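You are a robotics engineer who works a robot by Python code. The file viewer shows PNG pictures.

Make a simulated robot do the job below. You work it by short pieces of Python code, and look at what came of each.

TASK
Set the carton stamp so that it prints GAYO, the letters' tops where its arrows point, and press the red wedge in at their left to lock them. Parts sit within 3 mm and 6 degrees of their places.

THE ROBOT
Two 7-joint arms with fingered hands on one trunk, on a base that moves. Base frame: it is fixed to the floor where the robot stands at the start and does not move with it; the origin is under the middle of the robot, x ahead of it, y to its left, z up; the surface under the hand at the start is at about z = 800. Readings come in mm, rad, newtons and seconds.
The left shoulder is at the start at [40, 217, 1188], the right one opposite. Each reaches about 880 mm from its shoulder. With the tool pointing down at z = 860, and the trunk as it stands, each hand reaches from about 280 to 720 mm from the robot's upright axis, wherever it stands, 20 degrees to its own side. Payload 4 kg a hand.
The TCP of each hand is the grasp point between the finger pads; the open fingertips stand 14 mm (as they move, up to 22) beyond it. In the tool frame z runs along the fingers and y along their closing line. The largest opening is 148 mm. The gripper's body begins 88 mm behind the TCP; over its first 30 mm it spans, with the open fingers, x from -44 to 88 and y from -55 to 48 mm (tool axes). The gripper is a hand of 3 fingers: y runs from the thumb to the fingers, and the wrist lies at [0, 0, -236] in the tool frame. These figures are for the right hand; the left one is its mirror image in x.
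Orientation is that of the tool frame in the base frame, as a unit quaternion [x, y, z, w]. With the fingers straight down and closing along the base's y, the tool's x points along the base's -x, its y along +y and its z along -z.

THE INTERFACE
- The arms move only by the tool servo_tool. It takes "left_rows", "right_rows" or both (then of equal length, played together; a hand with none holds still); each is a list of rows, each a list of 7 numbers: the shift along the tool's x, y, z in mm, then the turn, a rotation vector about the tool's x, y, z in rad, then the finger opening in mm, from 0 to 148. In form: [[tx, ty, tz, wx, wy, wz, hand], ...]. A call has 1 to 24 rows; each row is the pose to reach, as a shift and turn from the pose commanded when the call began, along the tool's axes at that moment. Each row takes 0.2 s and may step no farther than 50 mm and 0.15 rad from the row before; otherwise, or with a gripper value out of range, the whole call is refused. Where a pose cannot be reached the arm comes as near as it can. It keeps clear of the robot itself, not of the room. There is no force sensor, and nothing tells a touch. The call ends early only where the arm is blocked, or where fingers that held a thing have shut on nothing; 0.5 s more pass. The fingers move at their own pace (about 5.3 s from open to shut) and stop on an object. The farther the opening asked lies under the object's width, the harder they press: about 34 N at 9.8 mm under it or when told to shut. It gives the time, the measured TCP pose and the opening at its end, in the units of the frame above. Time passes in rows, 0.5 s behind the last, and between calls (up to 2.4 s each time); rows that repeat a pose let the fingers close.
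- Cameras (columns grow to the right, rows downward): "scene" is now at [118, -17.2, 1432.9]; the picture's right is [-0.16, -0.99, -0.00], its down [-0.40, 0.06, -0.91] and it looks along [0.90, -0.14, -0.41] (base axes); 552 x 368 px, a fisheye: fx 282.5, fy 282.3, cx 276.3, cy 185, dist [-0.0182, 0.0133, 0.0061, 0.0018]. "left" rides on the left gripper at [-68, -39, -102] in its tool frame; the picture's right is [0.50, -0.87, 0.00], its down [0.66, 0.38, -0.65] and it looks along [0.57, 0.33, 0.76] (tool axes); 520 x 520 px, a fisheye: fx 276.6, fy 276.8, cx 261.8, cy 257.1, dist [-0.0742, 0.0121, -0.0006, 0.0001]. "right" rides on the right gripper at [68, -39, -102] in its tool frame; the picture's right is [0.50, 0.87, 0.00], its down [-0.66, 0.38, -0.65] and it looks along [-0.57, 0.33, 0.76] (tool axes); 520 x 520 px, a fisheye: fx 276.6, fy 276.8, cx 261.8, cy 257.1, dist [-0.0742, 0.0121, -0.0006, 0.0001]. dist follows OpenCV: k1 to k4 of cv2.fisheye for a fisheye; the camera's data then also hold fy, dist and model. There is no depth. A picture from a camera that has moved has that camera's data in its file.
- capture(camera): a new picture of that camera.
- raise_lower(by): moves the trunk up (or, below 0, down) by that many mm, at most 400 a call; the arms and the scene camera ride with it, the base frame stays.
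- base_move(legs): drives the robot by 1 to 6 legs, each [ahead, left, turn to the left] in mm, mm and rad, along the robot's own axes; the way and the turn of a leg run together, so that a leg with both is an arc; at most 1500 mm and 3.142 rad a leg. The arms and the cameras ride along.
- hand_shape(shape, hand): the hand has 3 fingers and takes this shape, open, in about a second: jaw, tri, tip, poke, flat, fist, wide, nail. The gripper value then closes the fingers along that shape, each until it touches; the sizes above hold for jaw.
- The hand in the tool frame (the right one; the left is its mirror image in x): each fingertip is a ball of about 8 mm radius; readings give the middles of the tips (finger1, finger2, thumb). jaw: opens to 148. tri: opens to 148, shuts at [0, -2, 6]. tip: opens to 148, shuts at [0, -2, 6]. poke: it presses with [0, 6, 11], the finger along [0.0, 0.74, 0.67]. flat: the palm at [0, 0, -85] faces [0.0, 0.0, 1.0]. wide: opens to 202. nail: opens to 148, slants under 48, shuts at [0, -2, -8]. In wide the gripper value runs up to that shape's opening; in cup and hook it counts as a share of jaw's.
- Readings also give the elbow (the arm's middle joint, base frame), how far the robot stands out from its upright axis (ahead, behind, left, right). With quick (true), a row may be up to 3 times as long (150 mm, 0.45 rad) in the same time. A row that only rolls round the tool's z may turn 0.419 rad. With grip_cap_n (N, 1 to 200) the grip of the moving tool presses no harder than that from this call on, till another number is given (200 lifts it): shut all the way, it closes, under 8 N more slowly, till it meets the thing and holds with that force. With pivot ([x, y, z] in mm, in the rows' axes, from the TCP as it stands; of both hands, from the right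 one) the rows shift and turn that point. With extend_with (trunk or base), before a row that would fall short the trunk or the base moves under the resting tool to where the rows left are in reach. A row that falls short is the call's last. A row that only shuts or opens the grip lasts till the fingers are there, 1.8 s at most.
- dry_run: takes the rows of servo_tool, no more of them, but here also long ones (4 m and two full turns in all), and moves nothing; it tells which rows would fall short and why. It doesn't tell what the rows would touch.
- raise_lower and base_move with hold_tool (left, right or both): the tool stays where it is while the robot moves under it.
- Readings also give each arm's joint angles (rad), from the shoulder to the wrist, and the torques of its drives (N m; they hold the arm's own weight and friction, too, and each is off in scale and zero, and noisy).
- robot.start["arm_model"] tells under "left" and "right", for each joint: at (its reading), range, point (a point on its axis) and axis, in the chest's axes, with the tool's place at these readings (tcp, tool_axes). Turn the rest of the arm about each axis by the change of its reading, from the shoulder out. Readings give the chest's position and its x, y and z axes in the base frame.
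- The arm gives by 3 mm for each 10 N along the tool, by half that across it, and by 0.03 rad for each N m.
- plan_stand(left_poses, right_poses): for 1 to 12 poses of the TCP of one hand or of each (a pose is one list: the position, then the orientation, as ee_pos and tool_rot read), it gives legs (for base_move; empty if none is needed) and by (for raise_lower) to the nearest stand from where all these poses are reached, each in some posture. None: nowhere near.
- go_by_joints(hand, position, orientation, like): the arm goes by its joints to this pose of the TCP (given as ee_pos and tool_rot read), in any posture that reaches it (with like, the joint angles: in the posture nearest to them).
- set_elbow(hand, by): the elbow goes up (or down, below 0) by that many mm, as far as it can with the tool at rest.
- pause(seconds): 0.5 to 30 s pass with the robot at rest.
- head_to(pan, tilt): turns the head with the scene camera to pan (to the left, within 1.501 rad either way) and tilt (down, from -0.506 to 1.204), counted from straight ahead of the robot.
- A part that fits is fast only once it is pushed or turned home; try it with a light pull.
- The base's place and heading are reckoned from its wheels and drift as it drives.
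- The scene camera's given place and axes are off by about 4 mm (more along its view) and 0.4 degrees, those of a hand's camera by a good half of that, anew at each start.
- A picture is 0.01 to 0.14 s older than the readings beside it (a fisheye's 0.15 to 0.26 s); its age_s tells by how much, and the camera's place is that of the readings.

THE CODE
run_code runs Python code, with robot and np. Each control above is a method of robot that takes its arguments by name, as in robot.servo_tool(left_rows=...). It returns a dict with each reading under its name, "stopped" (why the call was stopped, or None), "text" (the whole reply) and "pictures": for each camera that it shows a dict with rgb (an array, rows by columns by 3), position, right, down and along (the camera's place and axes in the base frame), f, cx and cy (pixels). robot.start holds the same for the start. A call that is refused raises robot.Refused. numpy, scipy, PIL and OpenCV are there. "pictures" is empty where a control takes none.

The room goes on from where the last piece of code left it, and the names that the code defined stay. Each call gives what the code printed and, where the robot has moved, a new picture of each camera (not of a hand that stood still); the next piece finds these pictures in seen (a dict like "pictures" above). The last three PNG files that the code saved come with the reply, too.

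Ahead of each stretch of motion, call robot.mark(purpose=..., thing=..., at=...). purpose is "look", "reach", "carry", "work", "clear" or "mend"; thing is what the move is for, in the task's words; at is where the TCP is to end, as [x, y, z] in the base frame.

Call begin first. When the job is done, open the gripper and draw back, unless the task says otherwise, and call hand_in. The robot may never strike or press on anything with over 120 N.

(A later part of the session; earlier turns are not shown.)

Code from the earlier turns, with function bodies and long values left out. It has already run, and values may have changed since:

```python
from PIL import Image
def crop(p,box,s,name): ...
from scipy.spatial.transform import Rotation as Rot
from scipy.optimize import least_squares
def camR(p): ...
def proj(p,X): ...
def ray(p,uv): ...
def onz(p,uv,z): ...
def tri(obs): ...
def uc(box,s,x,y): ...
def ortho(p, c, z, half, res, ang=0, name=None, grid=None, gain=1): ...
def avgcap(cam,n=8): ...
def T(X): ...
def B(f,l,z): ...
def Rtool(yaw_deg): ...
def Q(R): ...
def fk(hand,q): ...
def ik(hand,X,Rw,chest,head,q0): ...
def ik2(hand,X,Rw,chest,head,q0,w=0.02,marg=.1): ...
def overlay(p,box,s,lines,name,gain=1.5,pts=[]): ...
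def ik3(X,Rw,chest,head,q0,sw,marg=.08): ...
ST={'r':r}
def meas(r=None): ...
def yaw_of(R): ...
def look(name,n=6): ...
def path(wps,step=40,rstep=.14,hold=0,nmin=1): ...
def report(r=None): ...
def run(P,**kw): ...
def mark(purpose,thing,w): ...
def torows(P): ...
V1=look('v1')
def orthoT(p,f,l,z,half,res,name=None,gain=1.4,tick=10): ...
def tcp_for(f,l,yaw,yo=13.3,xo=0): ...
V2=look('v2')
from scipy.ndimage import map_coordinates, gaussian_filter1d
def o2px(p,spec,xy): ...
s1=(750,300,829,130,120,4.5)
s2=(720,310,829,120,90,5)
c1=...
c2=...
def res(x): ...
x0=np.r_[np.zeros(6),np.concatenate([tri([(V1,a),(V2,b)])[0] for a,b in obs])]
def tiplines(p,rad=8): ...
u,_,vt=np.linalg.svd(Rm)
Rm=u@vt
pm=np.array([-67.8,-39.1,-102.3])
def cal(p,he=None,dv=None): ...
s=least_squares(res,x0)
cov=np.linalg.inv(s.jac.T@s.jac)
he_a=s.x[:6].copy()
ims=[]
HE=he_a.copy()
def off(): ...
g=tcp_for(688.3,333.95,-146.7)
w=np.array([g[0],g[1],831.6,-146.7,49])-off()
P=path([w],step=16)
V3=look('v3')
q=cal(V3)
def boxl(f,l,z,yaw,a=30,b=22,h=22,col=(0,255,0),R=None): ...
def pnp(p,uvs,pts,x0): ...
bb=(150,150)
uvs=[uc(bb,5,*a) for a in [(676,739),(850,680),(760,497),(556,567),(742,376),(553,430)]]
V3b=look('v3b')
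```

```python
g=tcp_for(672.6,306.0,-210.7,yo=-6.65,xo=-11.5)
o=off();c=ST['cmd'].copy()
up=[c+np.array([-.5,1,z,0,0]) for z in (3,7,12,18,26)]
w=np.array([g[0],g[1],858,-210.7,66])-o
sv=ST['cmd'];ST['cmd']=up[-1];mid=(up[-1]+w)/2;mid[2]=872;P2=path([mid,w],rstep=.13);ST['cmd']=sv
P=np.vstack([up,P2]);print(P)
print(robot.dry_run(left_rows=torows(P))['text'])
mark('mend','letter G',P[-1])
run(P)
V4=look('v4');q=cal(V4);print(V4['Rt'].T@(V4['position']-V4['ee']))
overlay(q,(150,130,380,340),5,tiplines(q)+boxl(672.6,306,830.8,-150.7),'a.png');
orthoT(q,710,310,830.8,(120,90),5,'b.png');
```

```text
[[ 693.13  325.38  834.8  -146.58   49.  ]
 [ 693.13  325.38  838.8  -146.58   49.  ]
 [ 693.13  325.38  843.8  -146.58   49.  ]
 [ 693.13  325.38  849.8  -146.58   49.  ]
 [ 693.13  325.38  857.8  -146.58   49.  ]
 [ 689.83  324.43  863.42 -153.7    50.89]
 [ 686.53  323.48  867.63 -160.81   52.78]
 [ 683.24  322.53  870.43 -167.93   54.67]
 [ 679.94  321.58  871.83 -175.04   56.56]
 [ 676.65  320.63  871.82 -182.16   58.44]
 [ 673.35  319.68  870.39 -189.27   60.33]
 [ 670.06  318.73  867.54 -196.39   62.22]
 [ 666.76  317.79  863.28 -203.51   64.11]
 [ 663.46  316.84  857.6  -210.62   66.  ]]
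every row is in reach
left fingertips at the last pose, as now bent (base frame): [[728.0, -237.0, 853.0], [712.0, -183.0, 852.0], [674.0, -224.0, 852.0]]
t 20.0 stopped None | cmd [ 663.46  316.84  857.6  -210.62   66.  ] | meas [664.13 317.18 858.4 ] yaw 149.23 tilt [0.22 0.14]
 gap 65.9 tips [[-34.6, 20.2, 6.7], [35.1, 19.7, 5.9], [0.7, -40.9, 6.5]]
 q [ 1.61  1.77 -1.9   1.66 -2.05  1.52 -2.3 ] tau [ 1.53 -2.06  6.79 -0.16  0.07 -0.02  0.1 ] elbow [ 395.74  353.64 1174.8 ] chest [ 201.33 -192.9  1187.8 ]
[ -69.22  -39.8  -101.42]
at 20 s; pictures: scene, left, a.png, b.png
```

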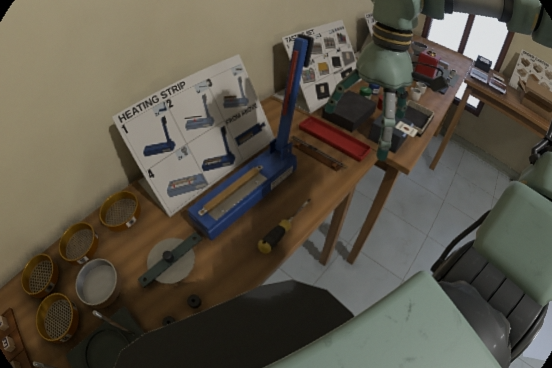

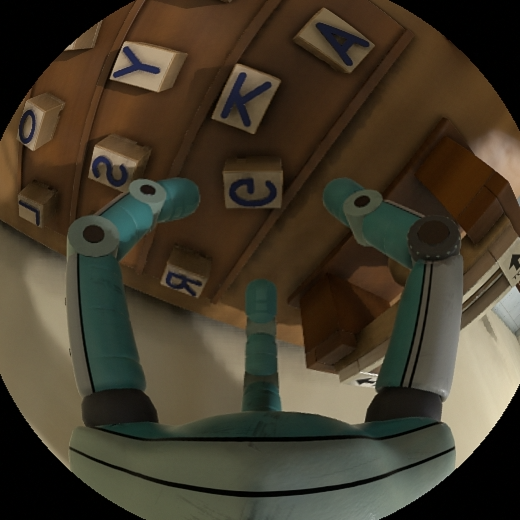

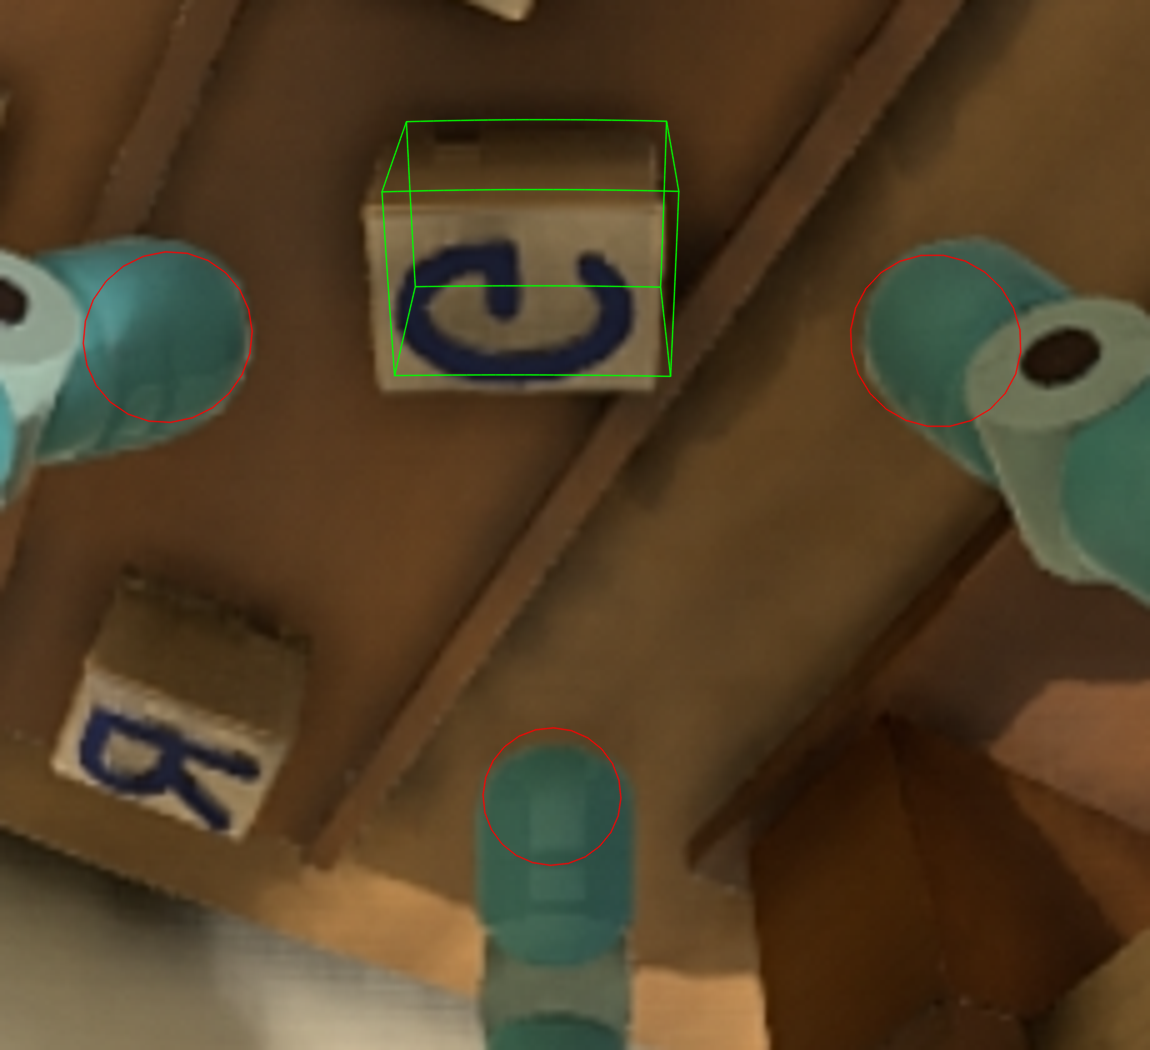

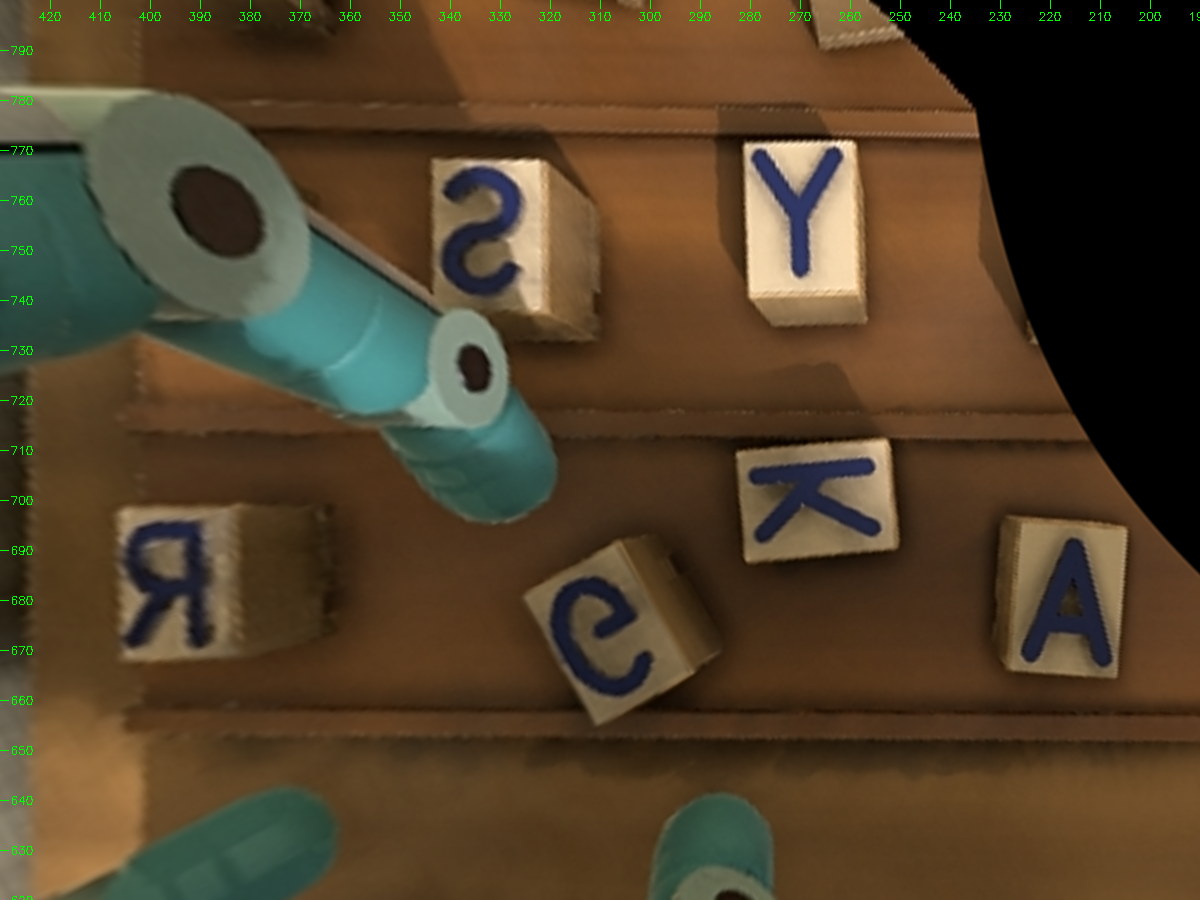

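```python
bb=(150,130)
uvs=[uc(bb,5,*a) for a in [(663,206),(655,390),(380,391),(363,205)]]
C=np.array([T(onz(q,u,830.8)) for u in uvs]);print(C,C.mean(0))
g=tcp_for(*C.mean(0)[:2],-210.7,yo=-6.65,xo=-11.5)
w=np.array([g[0],g[1],831.8,-210.7,66])-off();c=ST['cmd'].copy()
def ease(c,w,fr,lat=None):
    P=np.array([c+(w-c)*f for f in fr])
    if lat is not None:
        for i,f in enumerate(fr):
            k=min(1,f/lat);P[i,[0,1,3,4]]=(c+(w-c)*k)[[0,1,3,4]]
    return P
P=ease(c,w,[.15,.33,.5,.65,.78,.9,1],.33)
mark('mend','letter G',P[-1])
run(P)
V5=look('v5');q=cal(V5);print(V5['Rt'].T@(V5['position']-V5['ee']))
overlay(q,(150,130,380,340),5,tiplines(q)+boxl(*C.mean(0),-150.7),'a.png');
orthoT(q,710,310,830.8,(120,90),5,'b.png');
```

```text
[[665.35 291.32 830.8 ]
 [654.61 310.62 830.8 ]
 [680.8  325.52 830.8 ]
 [692.09 306.02 830.8 ]] [673.21 308.37 830.8 ]
t 21.8 stopped None | cmd [ 666.06  319.62  831.   -210.55   66.  ] | meas [667.5  318.23 832.1 ] yaw 149.23 tilt [0.1  0.13]
 gap 65.9 tips [[-34.6, 20.2, 6.7], [35.1, 19.7, 5.9], [0.7, -40.9, 6.5]]
 q [ 1.59  1.73 -1.98  1.61 -1.99  1.39 -2.26] tau [ 1.91 -0.66  6.43 -0.09  0.06 -0.17  0.09] elbow [ 406.93  349.1  1175.4 ] chest [ 201.47 -192.9  1187.8 ]
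[ -69.52  -39.75 -100.88]
at 22 s; pictures: scene, left, a.png, b.png
```

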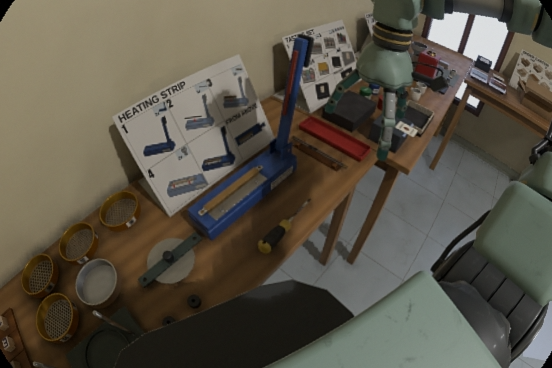

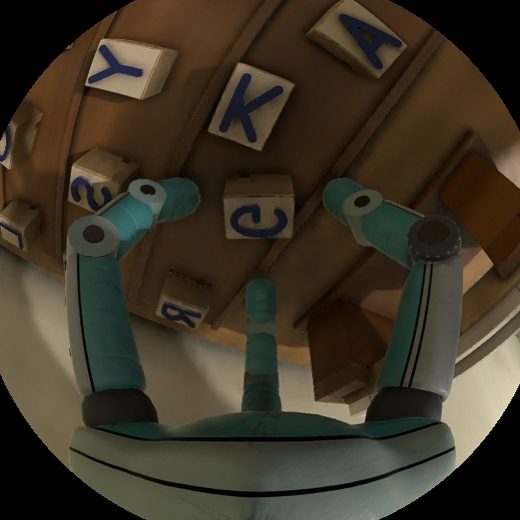

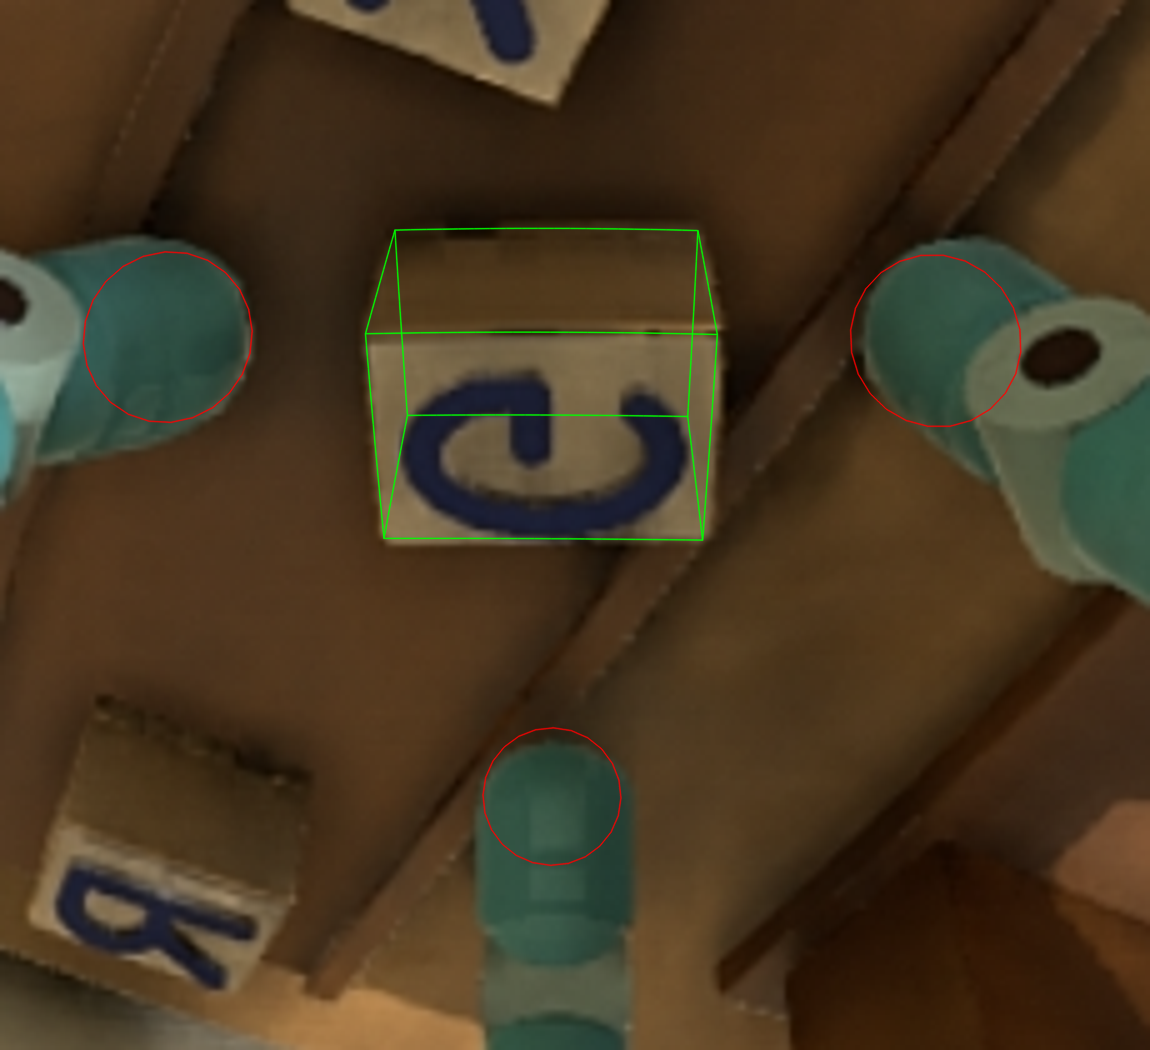

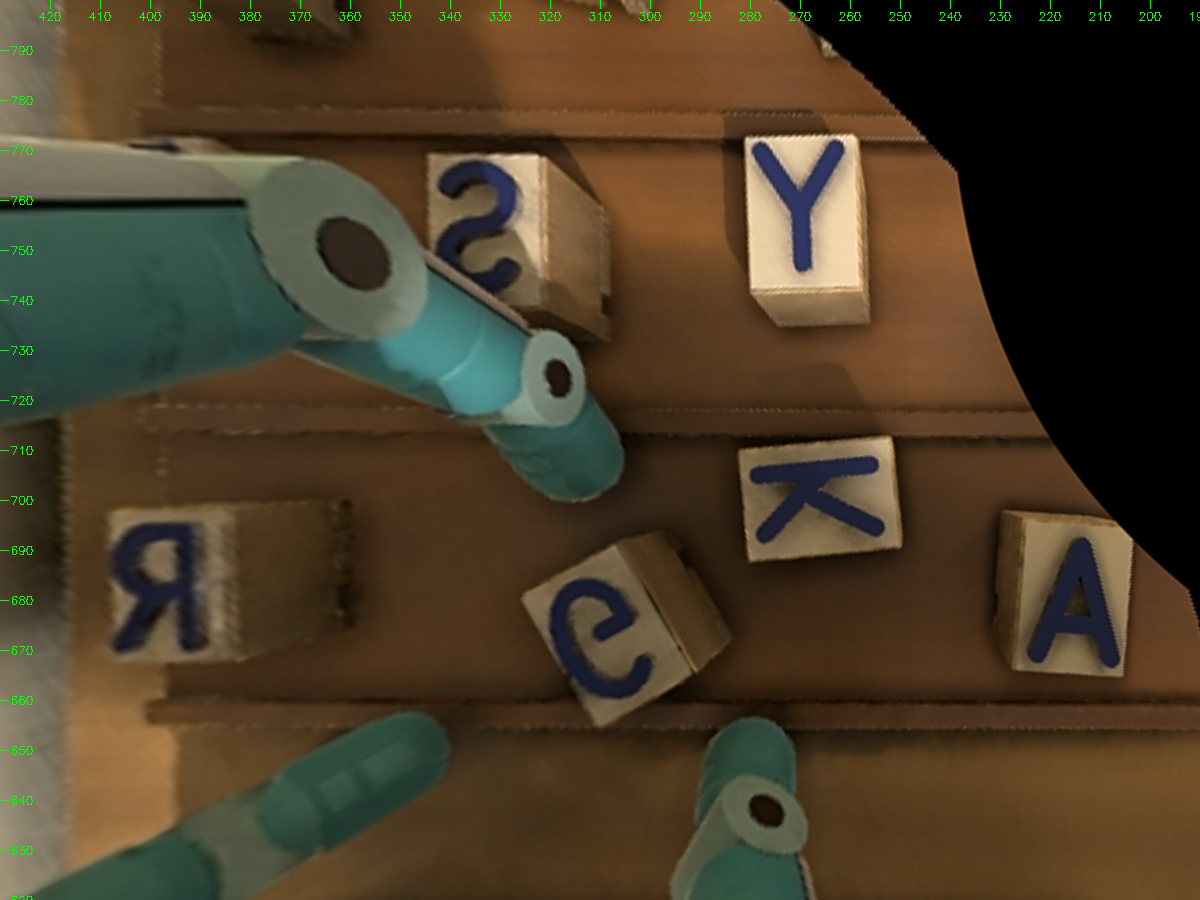

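```python
s3=(710,310,830.8,120,90,5)
M={0:(V1,V1,s1,{'R':[(127,772),(227,769),(229,906),(130,907)],'K':[(808,706),(819,804),(680,816),(671,716)],'A':[(922,778),(1026,782),(1016,921),(915,915)],'T':c1[:4],'G1':c1[7:8]+c1[4:7],'E':c1[8:12]}),
1:(V2,V2,s2,{'T':c2[:4],'G1':c2[7:8]+c2[4:7],'E':c2[8:12],'S':[(440,214),(551,212),(552,367),(440,366)],'Y':[(749,198),(860,195),(862,348),(748,350)]}),
2:(V3b,cal(V3b,he_a),s3,{'T':[(122,157),(236,150),(243,299),(131,308)],'S':[(447,167),(558,163),(560,314),(448,314)],'Y':[(755,146),(864,143),(867,291),(757,294)],'E':[(1060,166),(1170,171),(1164,317),(1055,311)],'G2':[(532,592),(629,543),(703,673),(610,724)]}),
3:(V4,cal(V4,he_a),s3,{'R':[(118,507),(239,505),(240,657),(119,661)],'K':[(889,438),(900,548),(745,563),(736,450)],'A':[(1017,519),(1128,527),(1117,678),(1007,669)],'Y':[(743,142),(856,140),(859,289),(748,291)],'S':[(432,159),(547,159),(550,311),None],'G2':[(524,596),(618,541),(695,674),(598,725)]}),
4:(V5,cal(V5,he_a),s3,{'R':[(109,509),(233,505),(236,659),(112,663)],'K':[(892,436),(902,547),(749,562),(739,448)],'A':[(1024,514),None,(1123,677),(1012,669)],'Y':[(745,135),(857,134),(860,286),(750,290)],'S':[(428,154),(544,154),(546,308),None],'G2':[(522,597),(617,543),(693,674),(598,727)]})}
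BL={'R':(684,391,0),'K':(700,264,-85),'A':(681,214,-4),'T':(755,392,2),'G1':(688,334,33),'E':(751,208,-3),'S':(752,328,0),'Y':(756,268,0),'G2':(673,307,29)}
names=list(BL)
SG=np.array([(1,-1),(1,1),(-1,1),(-1,-1)])
def corners(f,l,yaw,z,a,b):
    return B(f,l,z)+np.c_[SG*[a/2,b/2],np.zeros(4)]@Rtool(yaw).T
def camsrc(p):
    q=dict(p);q['Rt']=camR(p)@Rm.T;q['ee']=p['position']-q['Rt']@pm;return q
def edge_meas(p,A,Bp,nseg=2,rng=2.0,t0=.12,t1=.88,sign=0):
    out=[];img=np.asarray(p['rgb'],float)
    ts=np.linspace(t0,t1,nseg+1)
    for k in range(nseg):
        t=np.linspace(ts[k],ts[k+1],15);U=proj(p,A+(Bp-A)*t[:,None]);d=np.gradient(U,axis=0);d/=np.linalg.norm(d,axis=1)[:,None];n=np.c_[-d[:,1],d[:,0]]
        s=np.arange(-rng-1.5,rng+1.51,.1);XY=U[:,None]+n[:,None]*s[None,:,None]
        x0=int(max(0,XY[...,0].min()-6));y0=int(max(0,XY[...,1].min()-6));sub=img[y0:int(XY[...,1].max()+8),x0:int(XY[...,0].max()+8)]
        pr=np.stack([map_coordinates(sub[...,c],[XY[...,1]-y0,XY[...,0]-x0],order=3,mode='nearest').mean(0) for c in range(3)],-1)
        gv=gaussian_filter1d(pr,4,axis=0,order=1)*10
        g=np.linalg.norm(gv,axis=1) if sign==0 else sign*gv.sum(1)/1.7
        m=np.where(np.abs(s)<=rng)[0];i=m[np.argmax(g[m])]
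        if i in (m[0],m[-1]): continue
        out.append((t[7],U[7]+n[7]*s[i],n[7],g[i],s[i]))
    return out
def unpack(x): return x[:6],x[6:36].reshape(5,6),x[36:39],dict(zip(names,x[39:].reshape(-1,3)))
PO=[(vi,n,k,o2px(m[1],m[2],c)) for vi,m in M.items() for n,cs in m[3].items() for k,c in enumerate(cs) if c]
def prior(he,dv,dm): return np.r_[he[:3]/2,he[3:]/5,(dv[:,:3]/.6).ravel(),(dv[:,3:]/1.5).ravel()]
for src in (lambda p:p,camsrc):
    VS=[src(M[i][0]) for i in range(5)]
    def r1(x):
        he,dv,dm,bl=unpack(x);cs=[cal(VS[i],he,dv[i]) for i in range(5)];CC={n:corners(*bl[n],*dm) for n in names}
        return np.r_[np.concatenate([(proj(cs[vi],CC[n][k])-u)/.5 for vi,n,k,u in PO]),prior(he,dv,dm)]
    x=least_squares(r1,np.r_[he_a,np.zeros(30),831,30,22,np.array([BL[n] for n in names]).ravel()]).x
    he,dv,dm,bl=unpack(x);EO=[]
    for vi,m in M.items():
        c=cal(VS[vi],he,dv[vi])
        for n,cs in m[3].items():
            CC=corners(*bl[n],*dm)
            for k in range(4):
                if cs[k] and cs[(k+1)%4]: EO+=[(vi,n,k)+e for e in edge_meas(c,CC[k],CC[(k+1)%4],rng=1.5) if e[3]>8]
    def r2(x):
        he,dv,dm,bl=unpack(x);CC={n:corners(*bl[n],*dm) for n in names};o=[]
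        for i in range(5):
            E=[e for e in EO if e[0]==i];X=np.array([CC[e[1]][e[2]]*(1-e[3])+CC[e[1]][(e[2]+1)%4]*e[3] for e in E])
            o.append(((proj(cal(VS[i],he,dv[i]),X)-[e[4] for e in E])*[e[5] for e in E]).sum(1)/.25)
        return np.r_[np.concatenate(o),prior(he,dv,dm)]
    s=least_squares(r2,x,loss='soft_l1',f_scale=2);he,dv,dm,bl=unpack(s.x);sd=np.sqrt(np.diag(np.linalg.inv(s.jac.T@s.jac)))
    print('n',len(EO),'rms px',.25*np.sqrt(np.mean(s.fun[:len(EO)]**2)),'prior chi2',(s.fun[len(EO):]**2).sum());print('he',he,sd[:6]);print(dv);print('z,a,b',dm,sd[36:39]);print({k:v.round(1).tolist() for k,v in bl.items()})
```

```text
n 203 rms px 0.4233043575461126 prior chi2 44.46292802594633
he [ 0.34 -0.93  0.02 -1.63  2.84  1.94] [0.55 0.54 2.   1.48 1.41 4.37]
[[ 0.2  -0.13 -0.13  0.66 -0.93 -1.75]
 [ 0.31  0.71  0.74 -0.16  0.71  3.31]
 [-0.13 -0.28  0.62 -2.57  1.55 -3.52]
 [-0.28 -0.55 -0.15 -0.23 -1.59  1.74]
 [-0.08  0.3  -1.4  -0.35 -5.41 -0.15]]
z,a,b [832.6   29.84  21.83] [2.13 0.13 0.1 ]
{'R': [684.6, 390.0, 1.5], 'K': [700.8, 265.5, -84.9], 'A': [681.6, 216.2, -4.6], 'T': [755.7, 392.3, 3.9], 'G1': [688.6, 334.9, 33.3], 'E': [751.5, 207.9, -2.5], 'S': [752.7, 329.2, -0.1], 'Y': [756.3, 268.5, 1.4], 'G2': [674.3, 306.9, 28.9]}
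n 203 rms px 0.42105098746816744 prior chi2 58.84469830734506
he [ 0.87 -0.96 -0.07 -2.06  3.47 -1.59] [0.56 0.55 2.   1.52 1.45 4.4 ]
[[-0.33 -0.15 -0.41  0.58 -0.35 -1.02]
 [-0.33 -1.46  0.09 -0.82  1.08  5.24]
 [ 0.97  0.36  0.14 -2.83  1.81 -3.2 ]
 [-0.13  0.    0.49  0.25 -2.21  2.65]
 [ 0.01  0.92 -0.3  -0.72 -5.7  -1.51]]
z,a,b [832.53  29.79  21.8 ] [2.11 0.13 0.1 ]
{'R': [684.0, 388.9, 1.5], 'K': [700.9, 264.7, -84.6], 'A': [681.9, 215.4, -4.4], 'T': [755.0, 391.5, 4.1], 'G1': [688.3, 333.9, 33.6], 'E': [751.7, 207.3, -2.3], 'S': [752.3, 328.5, 0.0], 'Y': [756.2, 267.9, 1.7], 'G2': [674.2, 305.9, 29.2]}
at 22 s; pictures: none, as the robot has not moved
```

```python
c=ST['cmd'].copy();c[4]=32
mark('reach','letter G',c)
run(np.array([c]),grip_cap_n=15)
HE=np.array([0.34,-0.93,0.02,-1.63,2.84,1.94])
V6=look('v6');q=cal(V6);print(V6['Rt'].T@(V6['position']-V6['ee']))
overlay(q,(150,130,380,340),5,tiplines(q)+boxl(674.3,306.9,832.6,28.9),'a.png');
```

```text
t 23.5 stopped None | cmd [ 666.06  319.62  831.   -210.55   32.  ] | meas [667.53 318.79 831.3 ] yaw 149.23 tilt [0.1  0.13]
 gap 31.8 tips [[-21.1, 12.7, 4.4], [13.4, 7.9, 3.1], [0.3, -22.7, 5.7]]
 q [ 1.59  1.73 -1.98  1.61 -1.99  1.39 -2.26] tau [ 2.42 -1.04  6.86 -0.07  0.01 -0.08  0.16] elbow [ 406.93  349.1  1175.4 ] chest [ 201.47 -192.9  1187.8 ]
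[ -67.78  -38.6  -101.88]
at 24 s; pictures: scene, left, a.png
```

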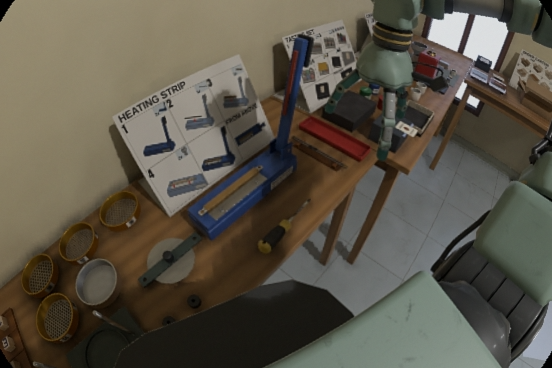

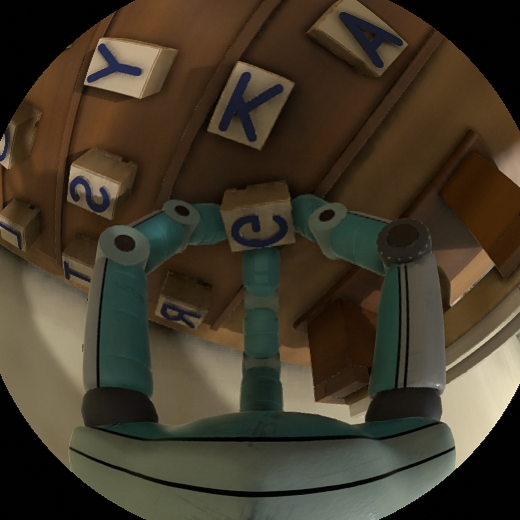

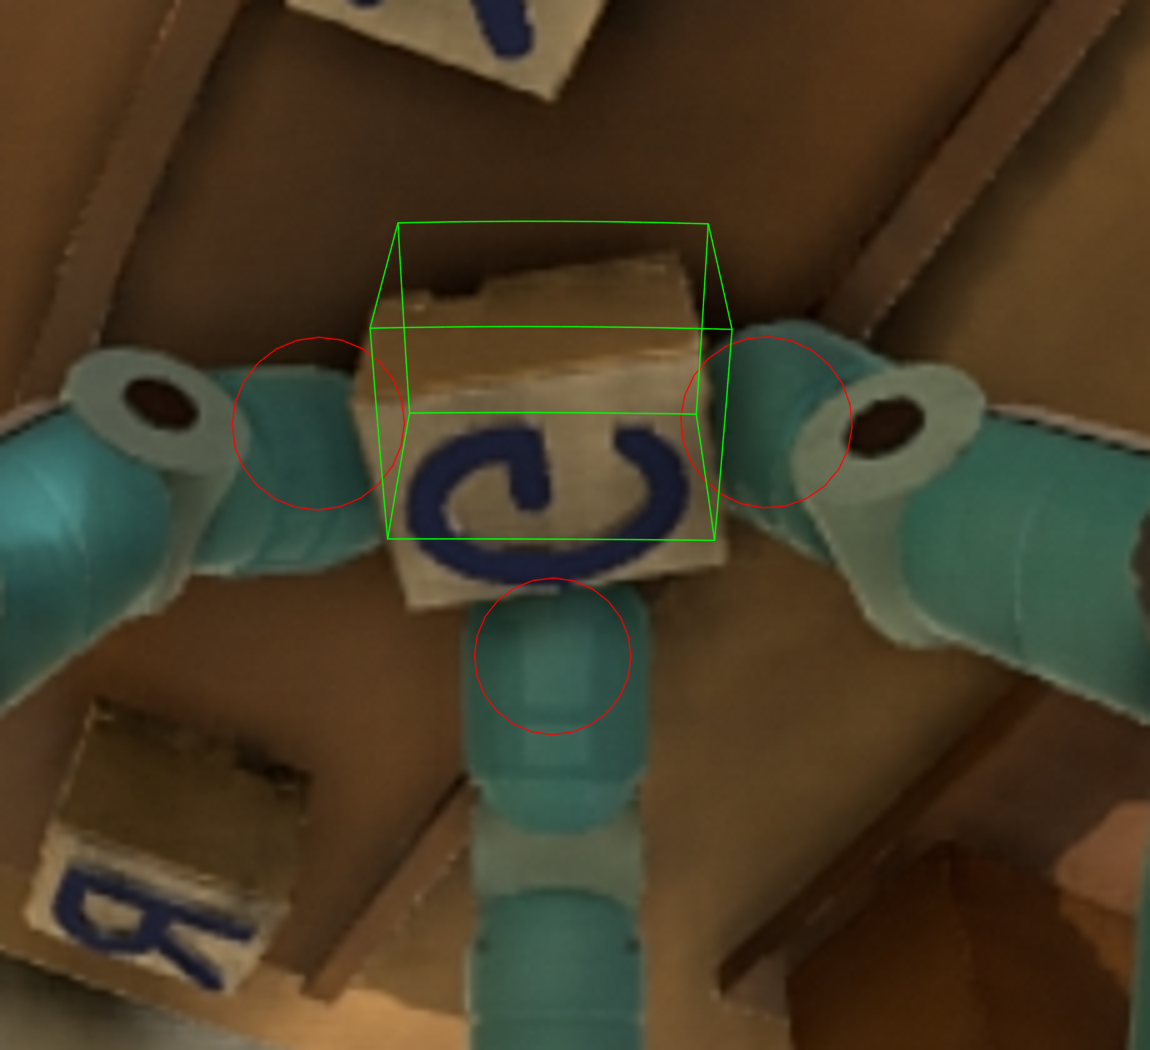

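```python
PT=np.array([(15,-11,0),(15,11,0),(-15,11,0),(-15,-11,0),(15,-11,22),(-15,-11,22)],float)
uvs=[uc(bb,5,*a) for a in [(703,350),(727,563),(409,609),(351,403),(678,252),(379,300)]]
print(pnp(q,uvs,PT,[674,307,832,-145,0,0]))
c=ST['cmd'].copy()
P=np.array([c+np.array([0,0,z,0,0]) for z in (4,11,21,35,52,70,86,96)])
mark('carry','letter G',P[-1])
run(P)
V7=look('v7');q=cal(V7);print(V7['Rt'].T@(V7['position']-V7['ee']))
overlay(q,(150,130,380,340),5,tiplines(q),'a.png');
```

```text
(array([ 672.52,  310.78,  833.74, -141.61,    3.21,    0.74]), np.float64(0.23509785418673346))
t 25.8 stopped None | cmd [ 666.06  319.62  927.   -210.55   32.  ] | meas [667.93 319.84 925.8 ] yaw 149.23 tilt [0.22 0.14]
 gap 31.7 tips [[-20.3, 11.9, 4.8], [15.6, 8.6, 4.2], [0.3, -22.7, 5.7]]
 q [ 1.61  1.8  -1.67  1.68 -2.16  1.82 -2.44] tau [ 1.28 -0.94  7.43  0.22 -0.1  -0.01  0.1 ] elbow [ 386.12  352.17 1183.6 ] chest [ 200.92 -192.45 1187.  ]
[ -67.06  -40.4  -103.03]
at 26 s; pictures: scene, left, a.png
```

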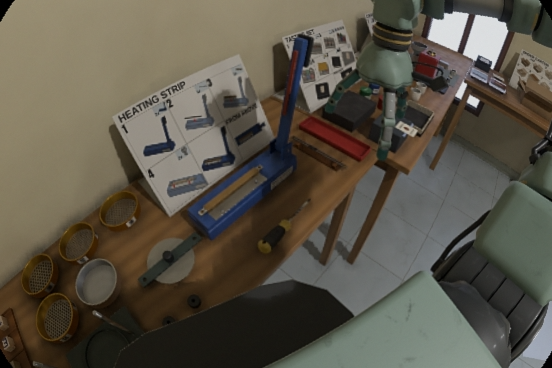

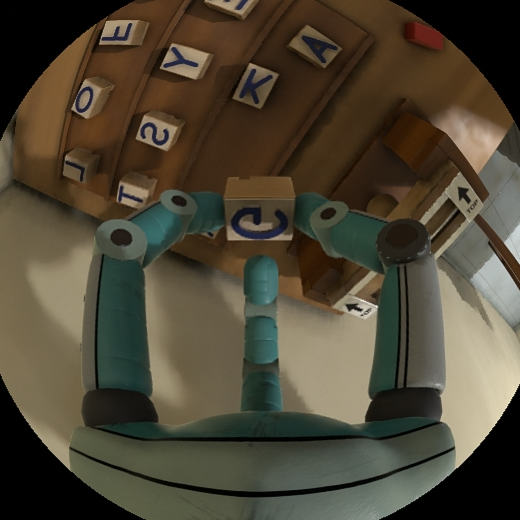

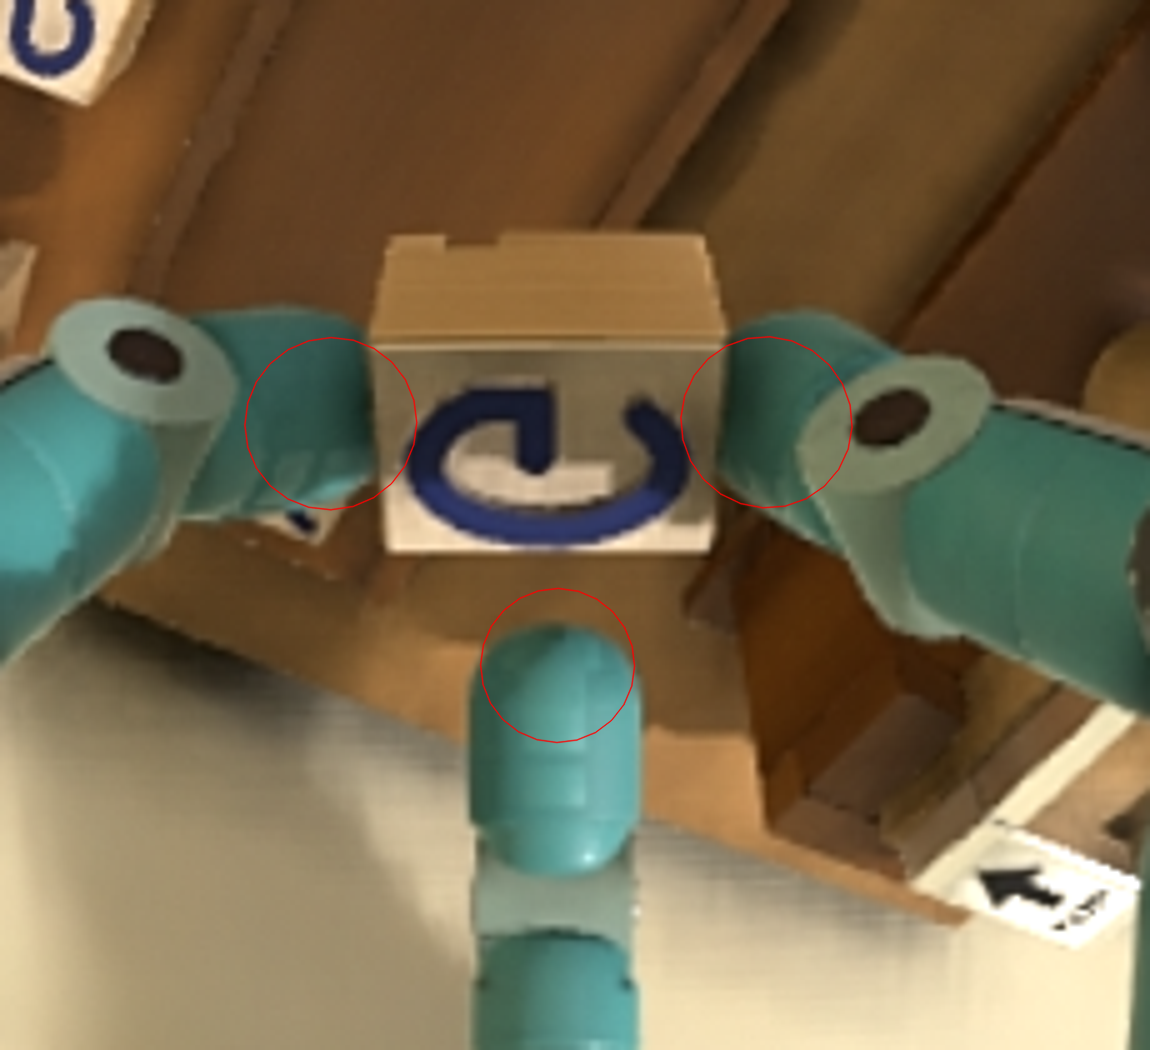

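```python
def toolcam(p):
    q=dict(p);q['ee']=np.zeros(3);q['Rt']=np.eye(3);return cal(q)
def inhand(p,uvs,pts,x0):
    tc=toolcam(p)
    def rs(x): return (proj(tc,x[:3]+np.asarray(pts)@Rot.from_euler('ZYX',x[3:],degrees=True).as_matrix().T)-uvs).ravel()
    s=least_squares(rs,x0);return s.x,np.abs(s.fun).max()
uvs=[uc(bb,5,*a) for a in [(728,344),(710,551),(387,551),(369,345),(704,235),(389,236)]]
gh,e=inhand(V7,uvs,PT,[-11,-6,0,-60,0,0]);print(gh,e)
V7b=look('v7b');print(np.abs(V7b['rgb']-V7['rgb']).max())
a=orthoT(cal(V7),826,322,832.6,(40,40),7);b=orthoT(cal(V4),826,322,832.6,(40,40),7,gain=2.2)
c_=orthoT(cal(V2),826,322,832.6,(40,40),7,gain=2);d_=orthoT(cal(V3),826,322,832.6,(40,40),7,gain=2.2)
Image.fromarray(np.vstack([np.hstack([a,b]),np.hstack([c_,d_])])).save('a.png')
```

```text
[-10.74  -5.87  -1.4  -59.5   -0.9    0.69] 0.6189582945888787
2.5
at 26 s; pictures: a.png
```

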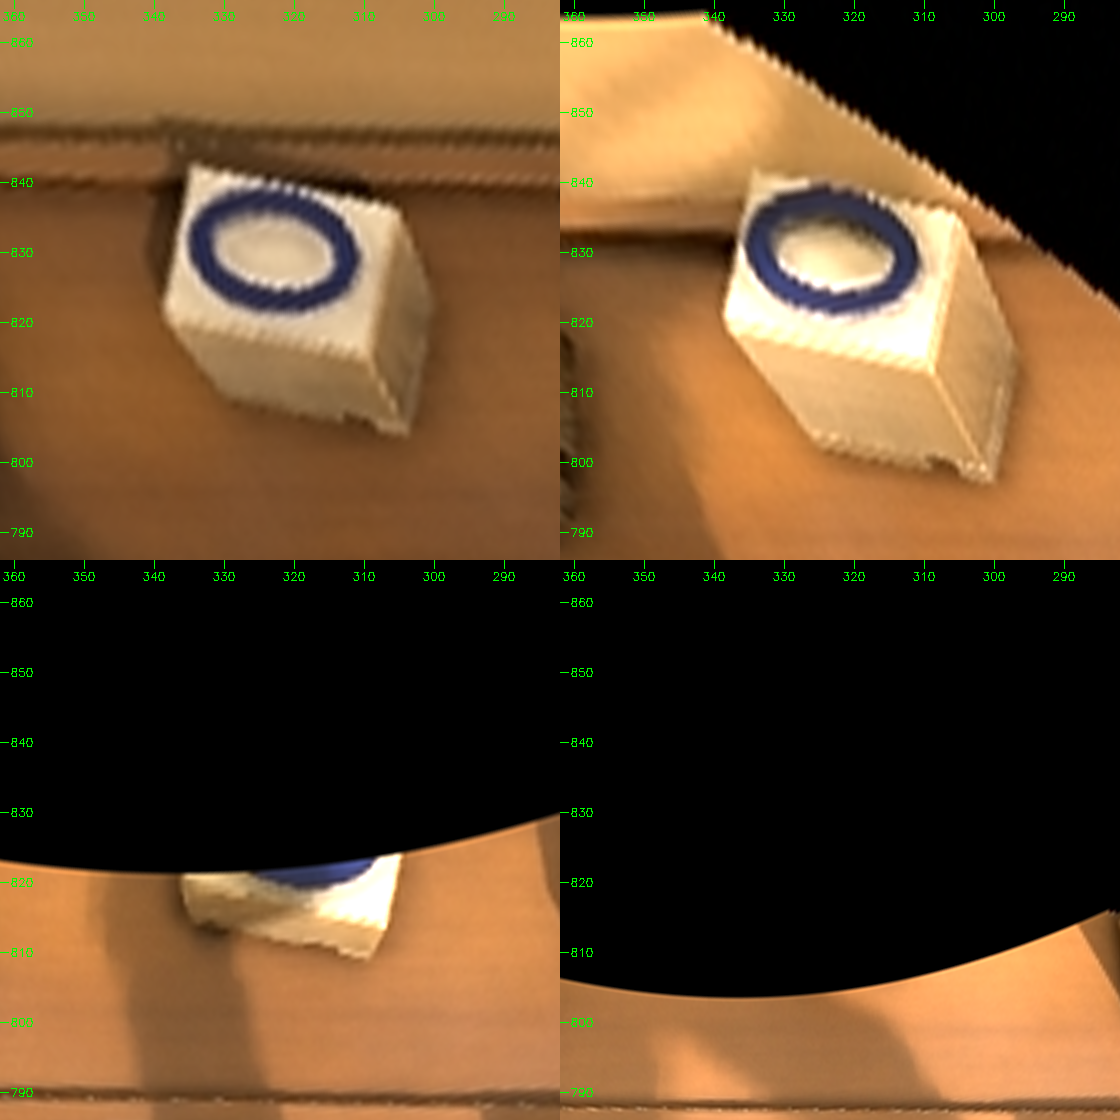

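```python
g=tcp_for(545.5,258.5,-59.9,yo=gh[1],xo=gh[0])
w=np.array([g[0],g[1],922,-59.9,32])-np.array([1.5,-.5,0,-.15,0])
c=ST['cmd'];mid=c*.4+w*.6;mid[2]=942
P=path([mid,w],rstep=.14)
print(len(P),robot.dry_run(left_rows=torows(P))['text'])
mark('carry','letter G',P[-1])
run(P)
V8=look('v8');q=cal(V8);print(V8['Rt'].T@(V8['position']-V8['ee']))
crop(V8,(170,0,360,300),4,'a.png')
orthoT(q,548,296,891,(100,45),6,'b.png');
```

```text
19 every row is in reach
left fingertips at the last pose, as now bent (base frame): [[561.0, -162.0, 917.0], [557.0, -199.0, 918.0], [592.0, -191.0, 916.0]]
t 30.3 stopped None | cmd [544.31 246.77 922.   -59.75  32.  ] | meas [545.89 246.45 921.8 ] yaw -59.69 tilt [-0.1   0.13]
 gap 31.3 tips [[-21.0, 12.8, 6.5], [17.5, 10.2, 3.4], [0.3, -22.7, 5.7]]
 q [ 2.05  2.12 -1.91  2.24 -2.52  2.24  0.23] tau [-2.05 -7.27  5.95  1.35 -0.07 -0.2   0.19] elbow [ 291.19  350.39 1101.7 ] chest [ 200.8  -193.51 1187.4 ]
[ -69.22  -38.18 -102.12]
at 30 s; pictures: scene, left, a.png, b.png
```

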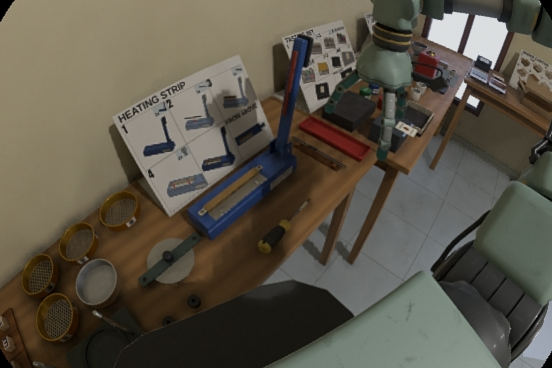

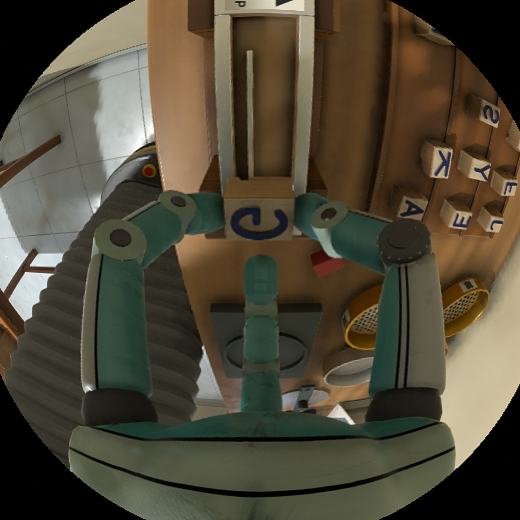

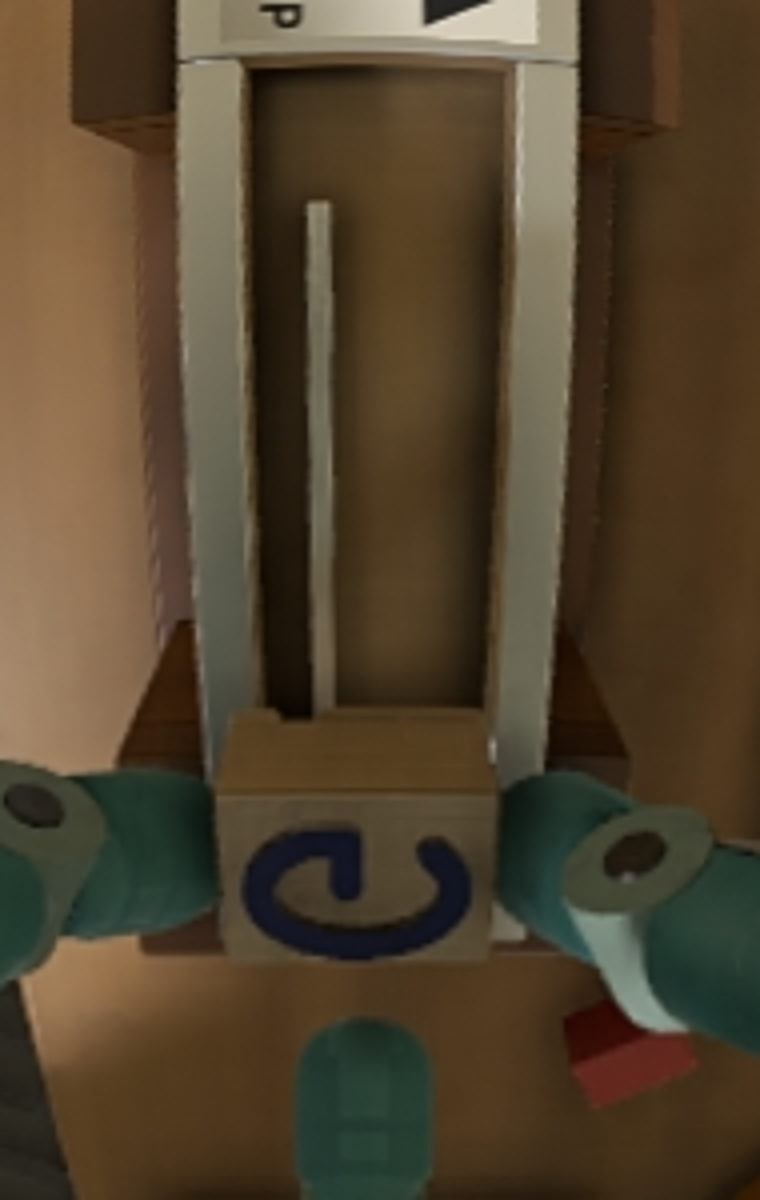

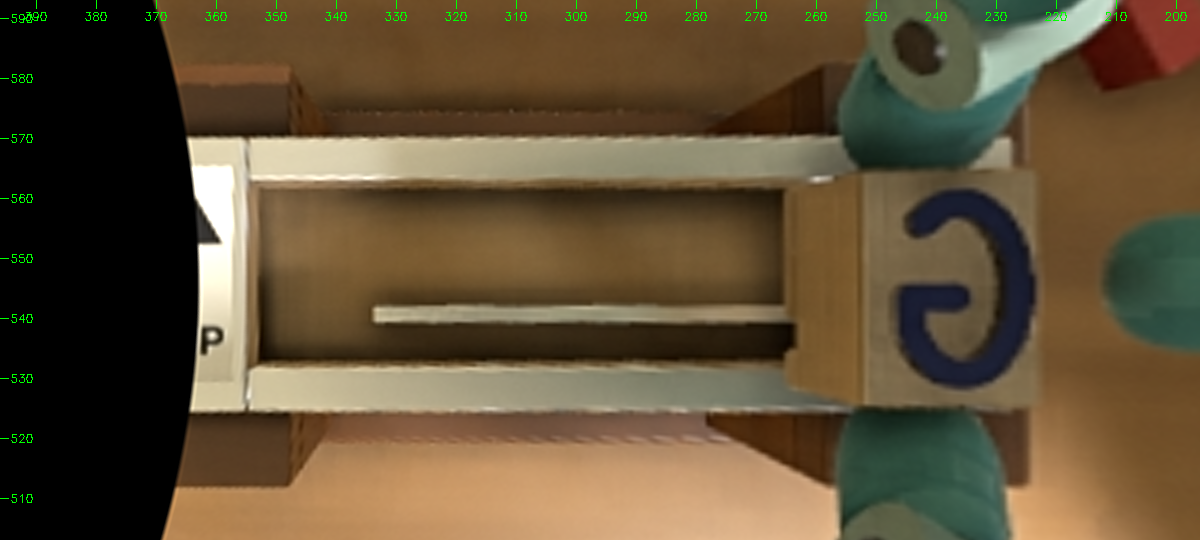

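```python
V7=V7b
a=orthoT(cal(V8),720,290,832.6,(120,70),5,gain=1.8)
b=orthoT(cal(V7),720,290,832.6,(120,70),5,gain=1.5)
Image.fromarray(a).save('a.png');Image.fromarray(b).save('b.png')
orthoT(cal(V7),548,296,891,(100,45),6,'c.png',gain=1.1);
```

```text
at 30 s; pictures: a.png, b.png, c.png
```

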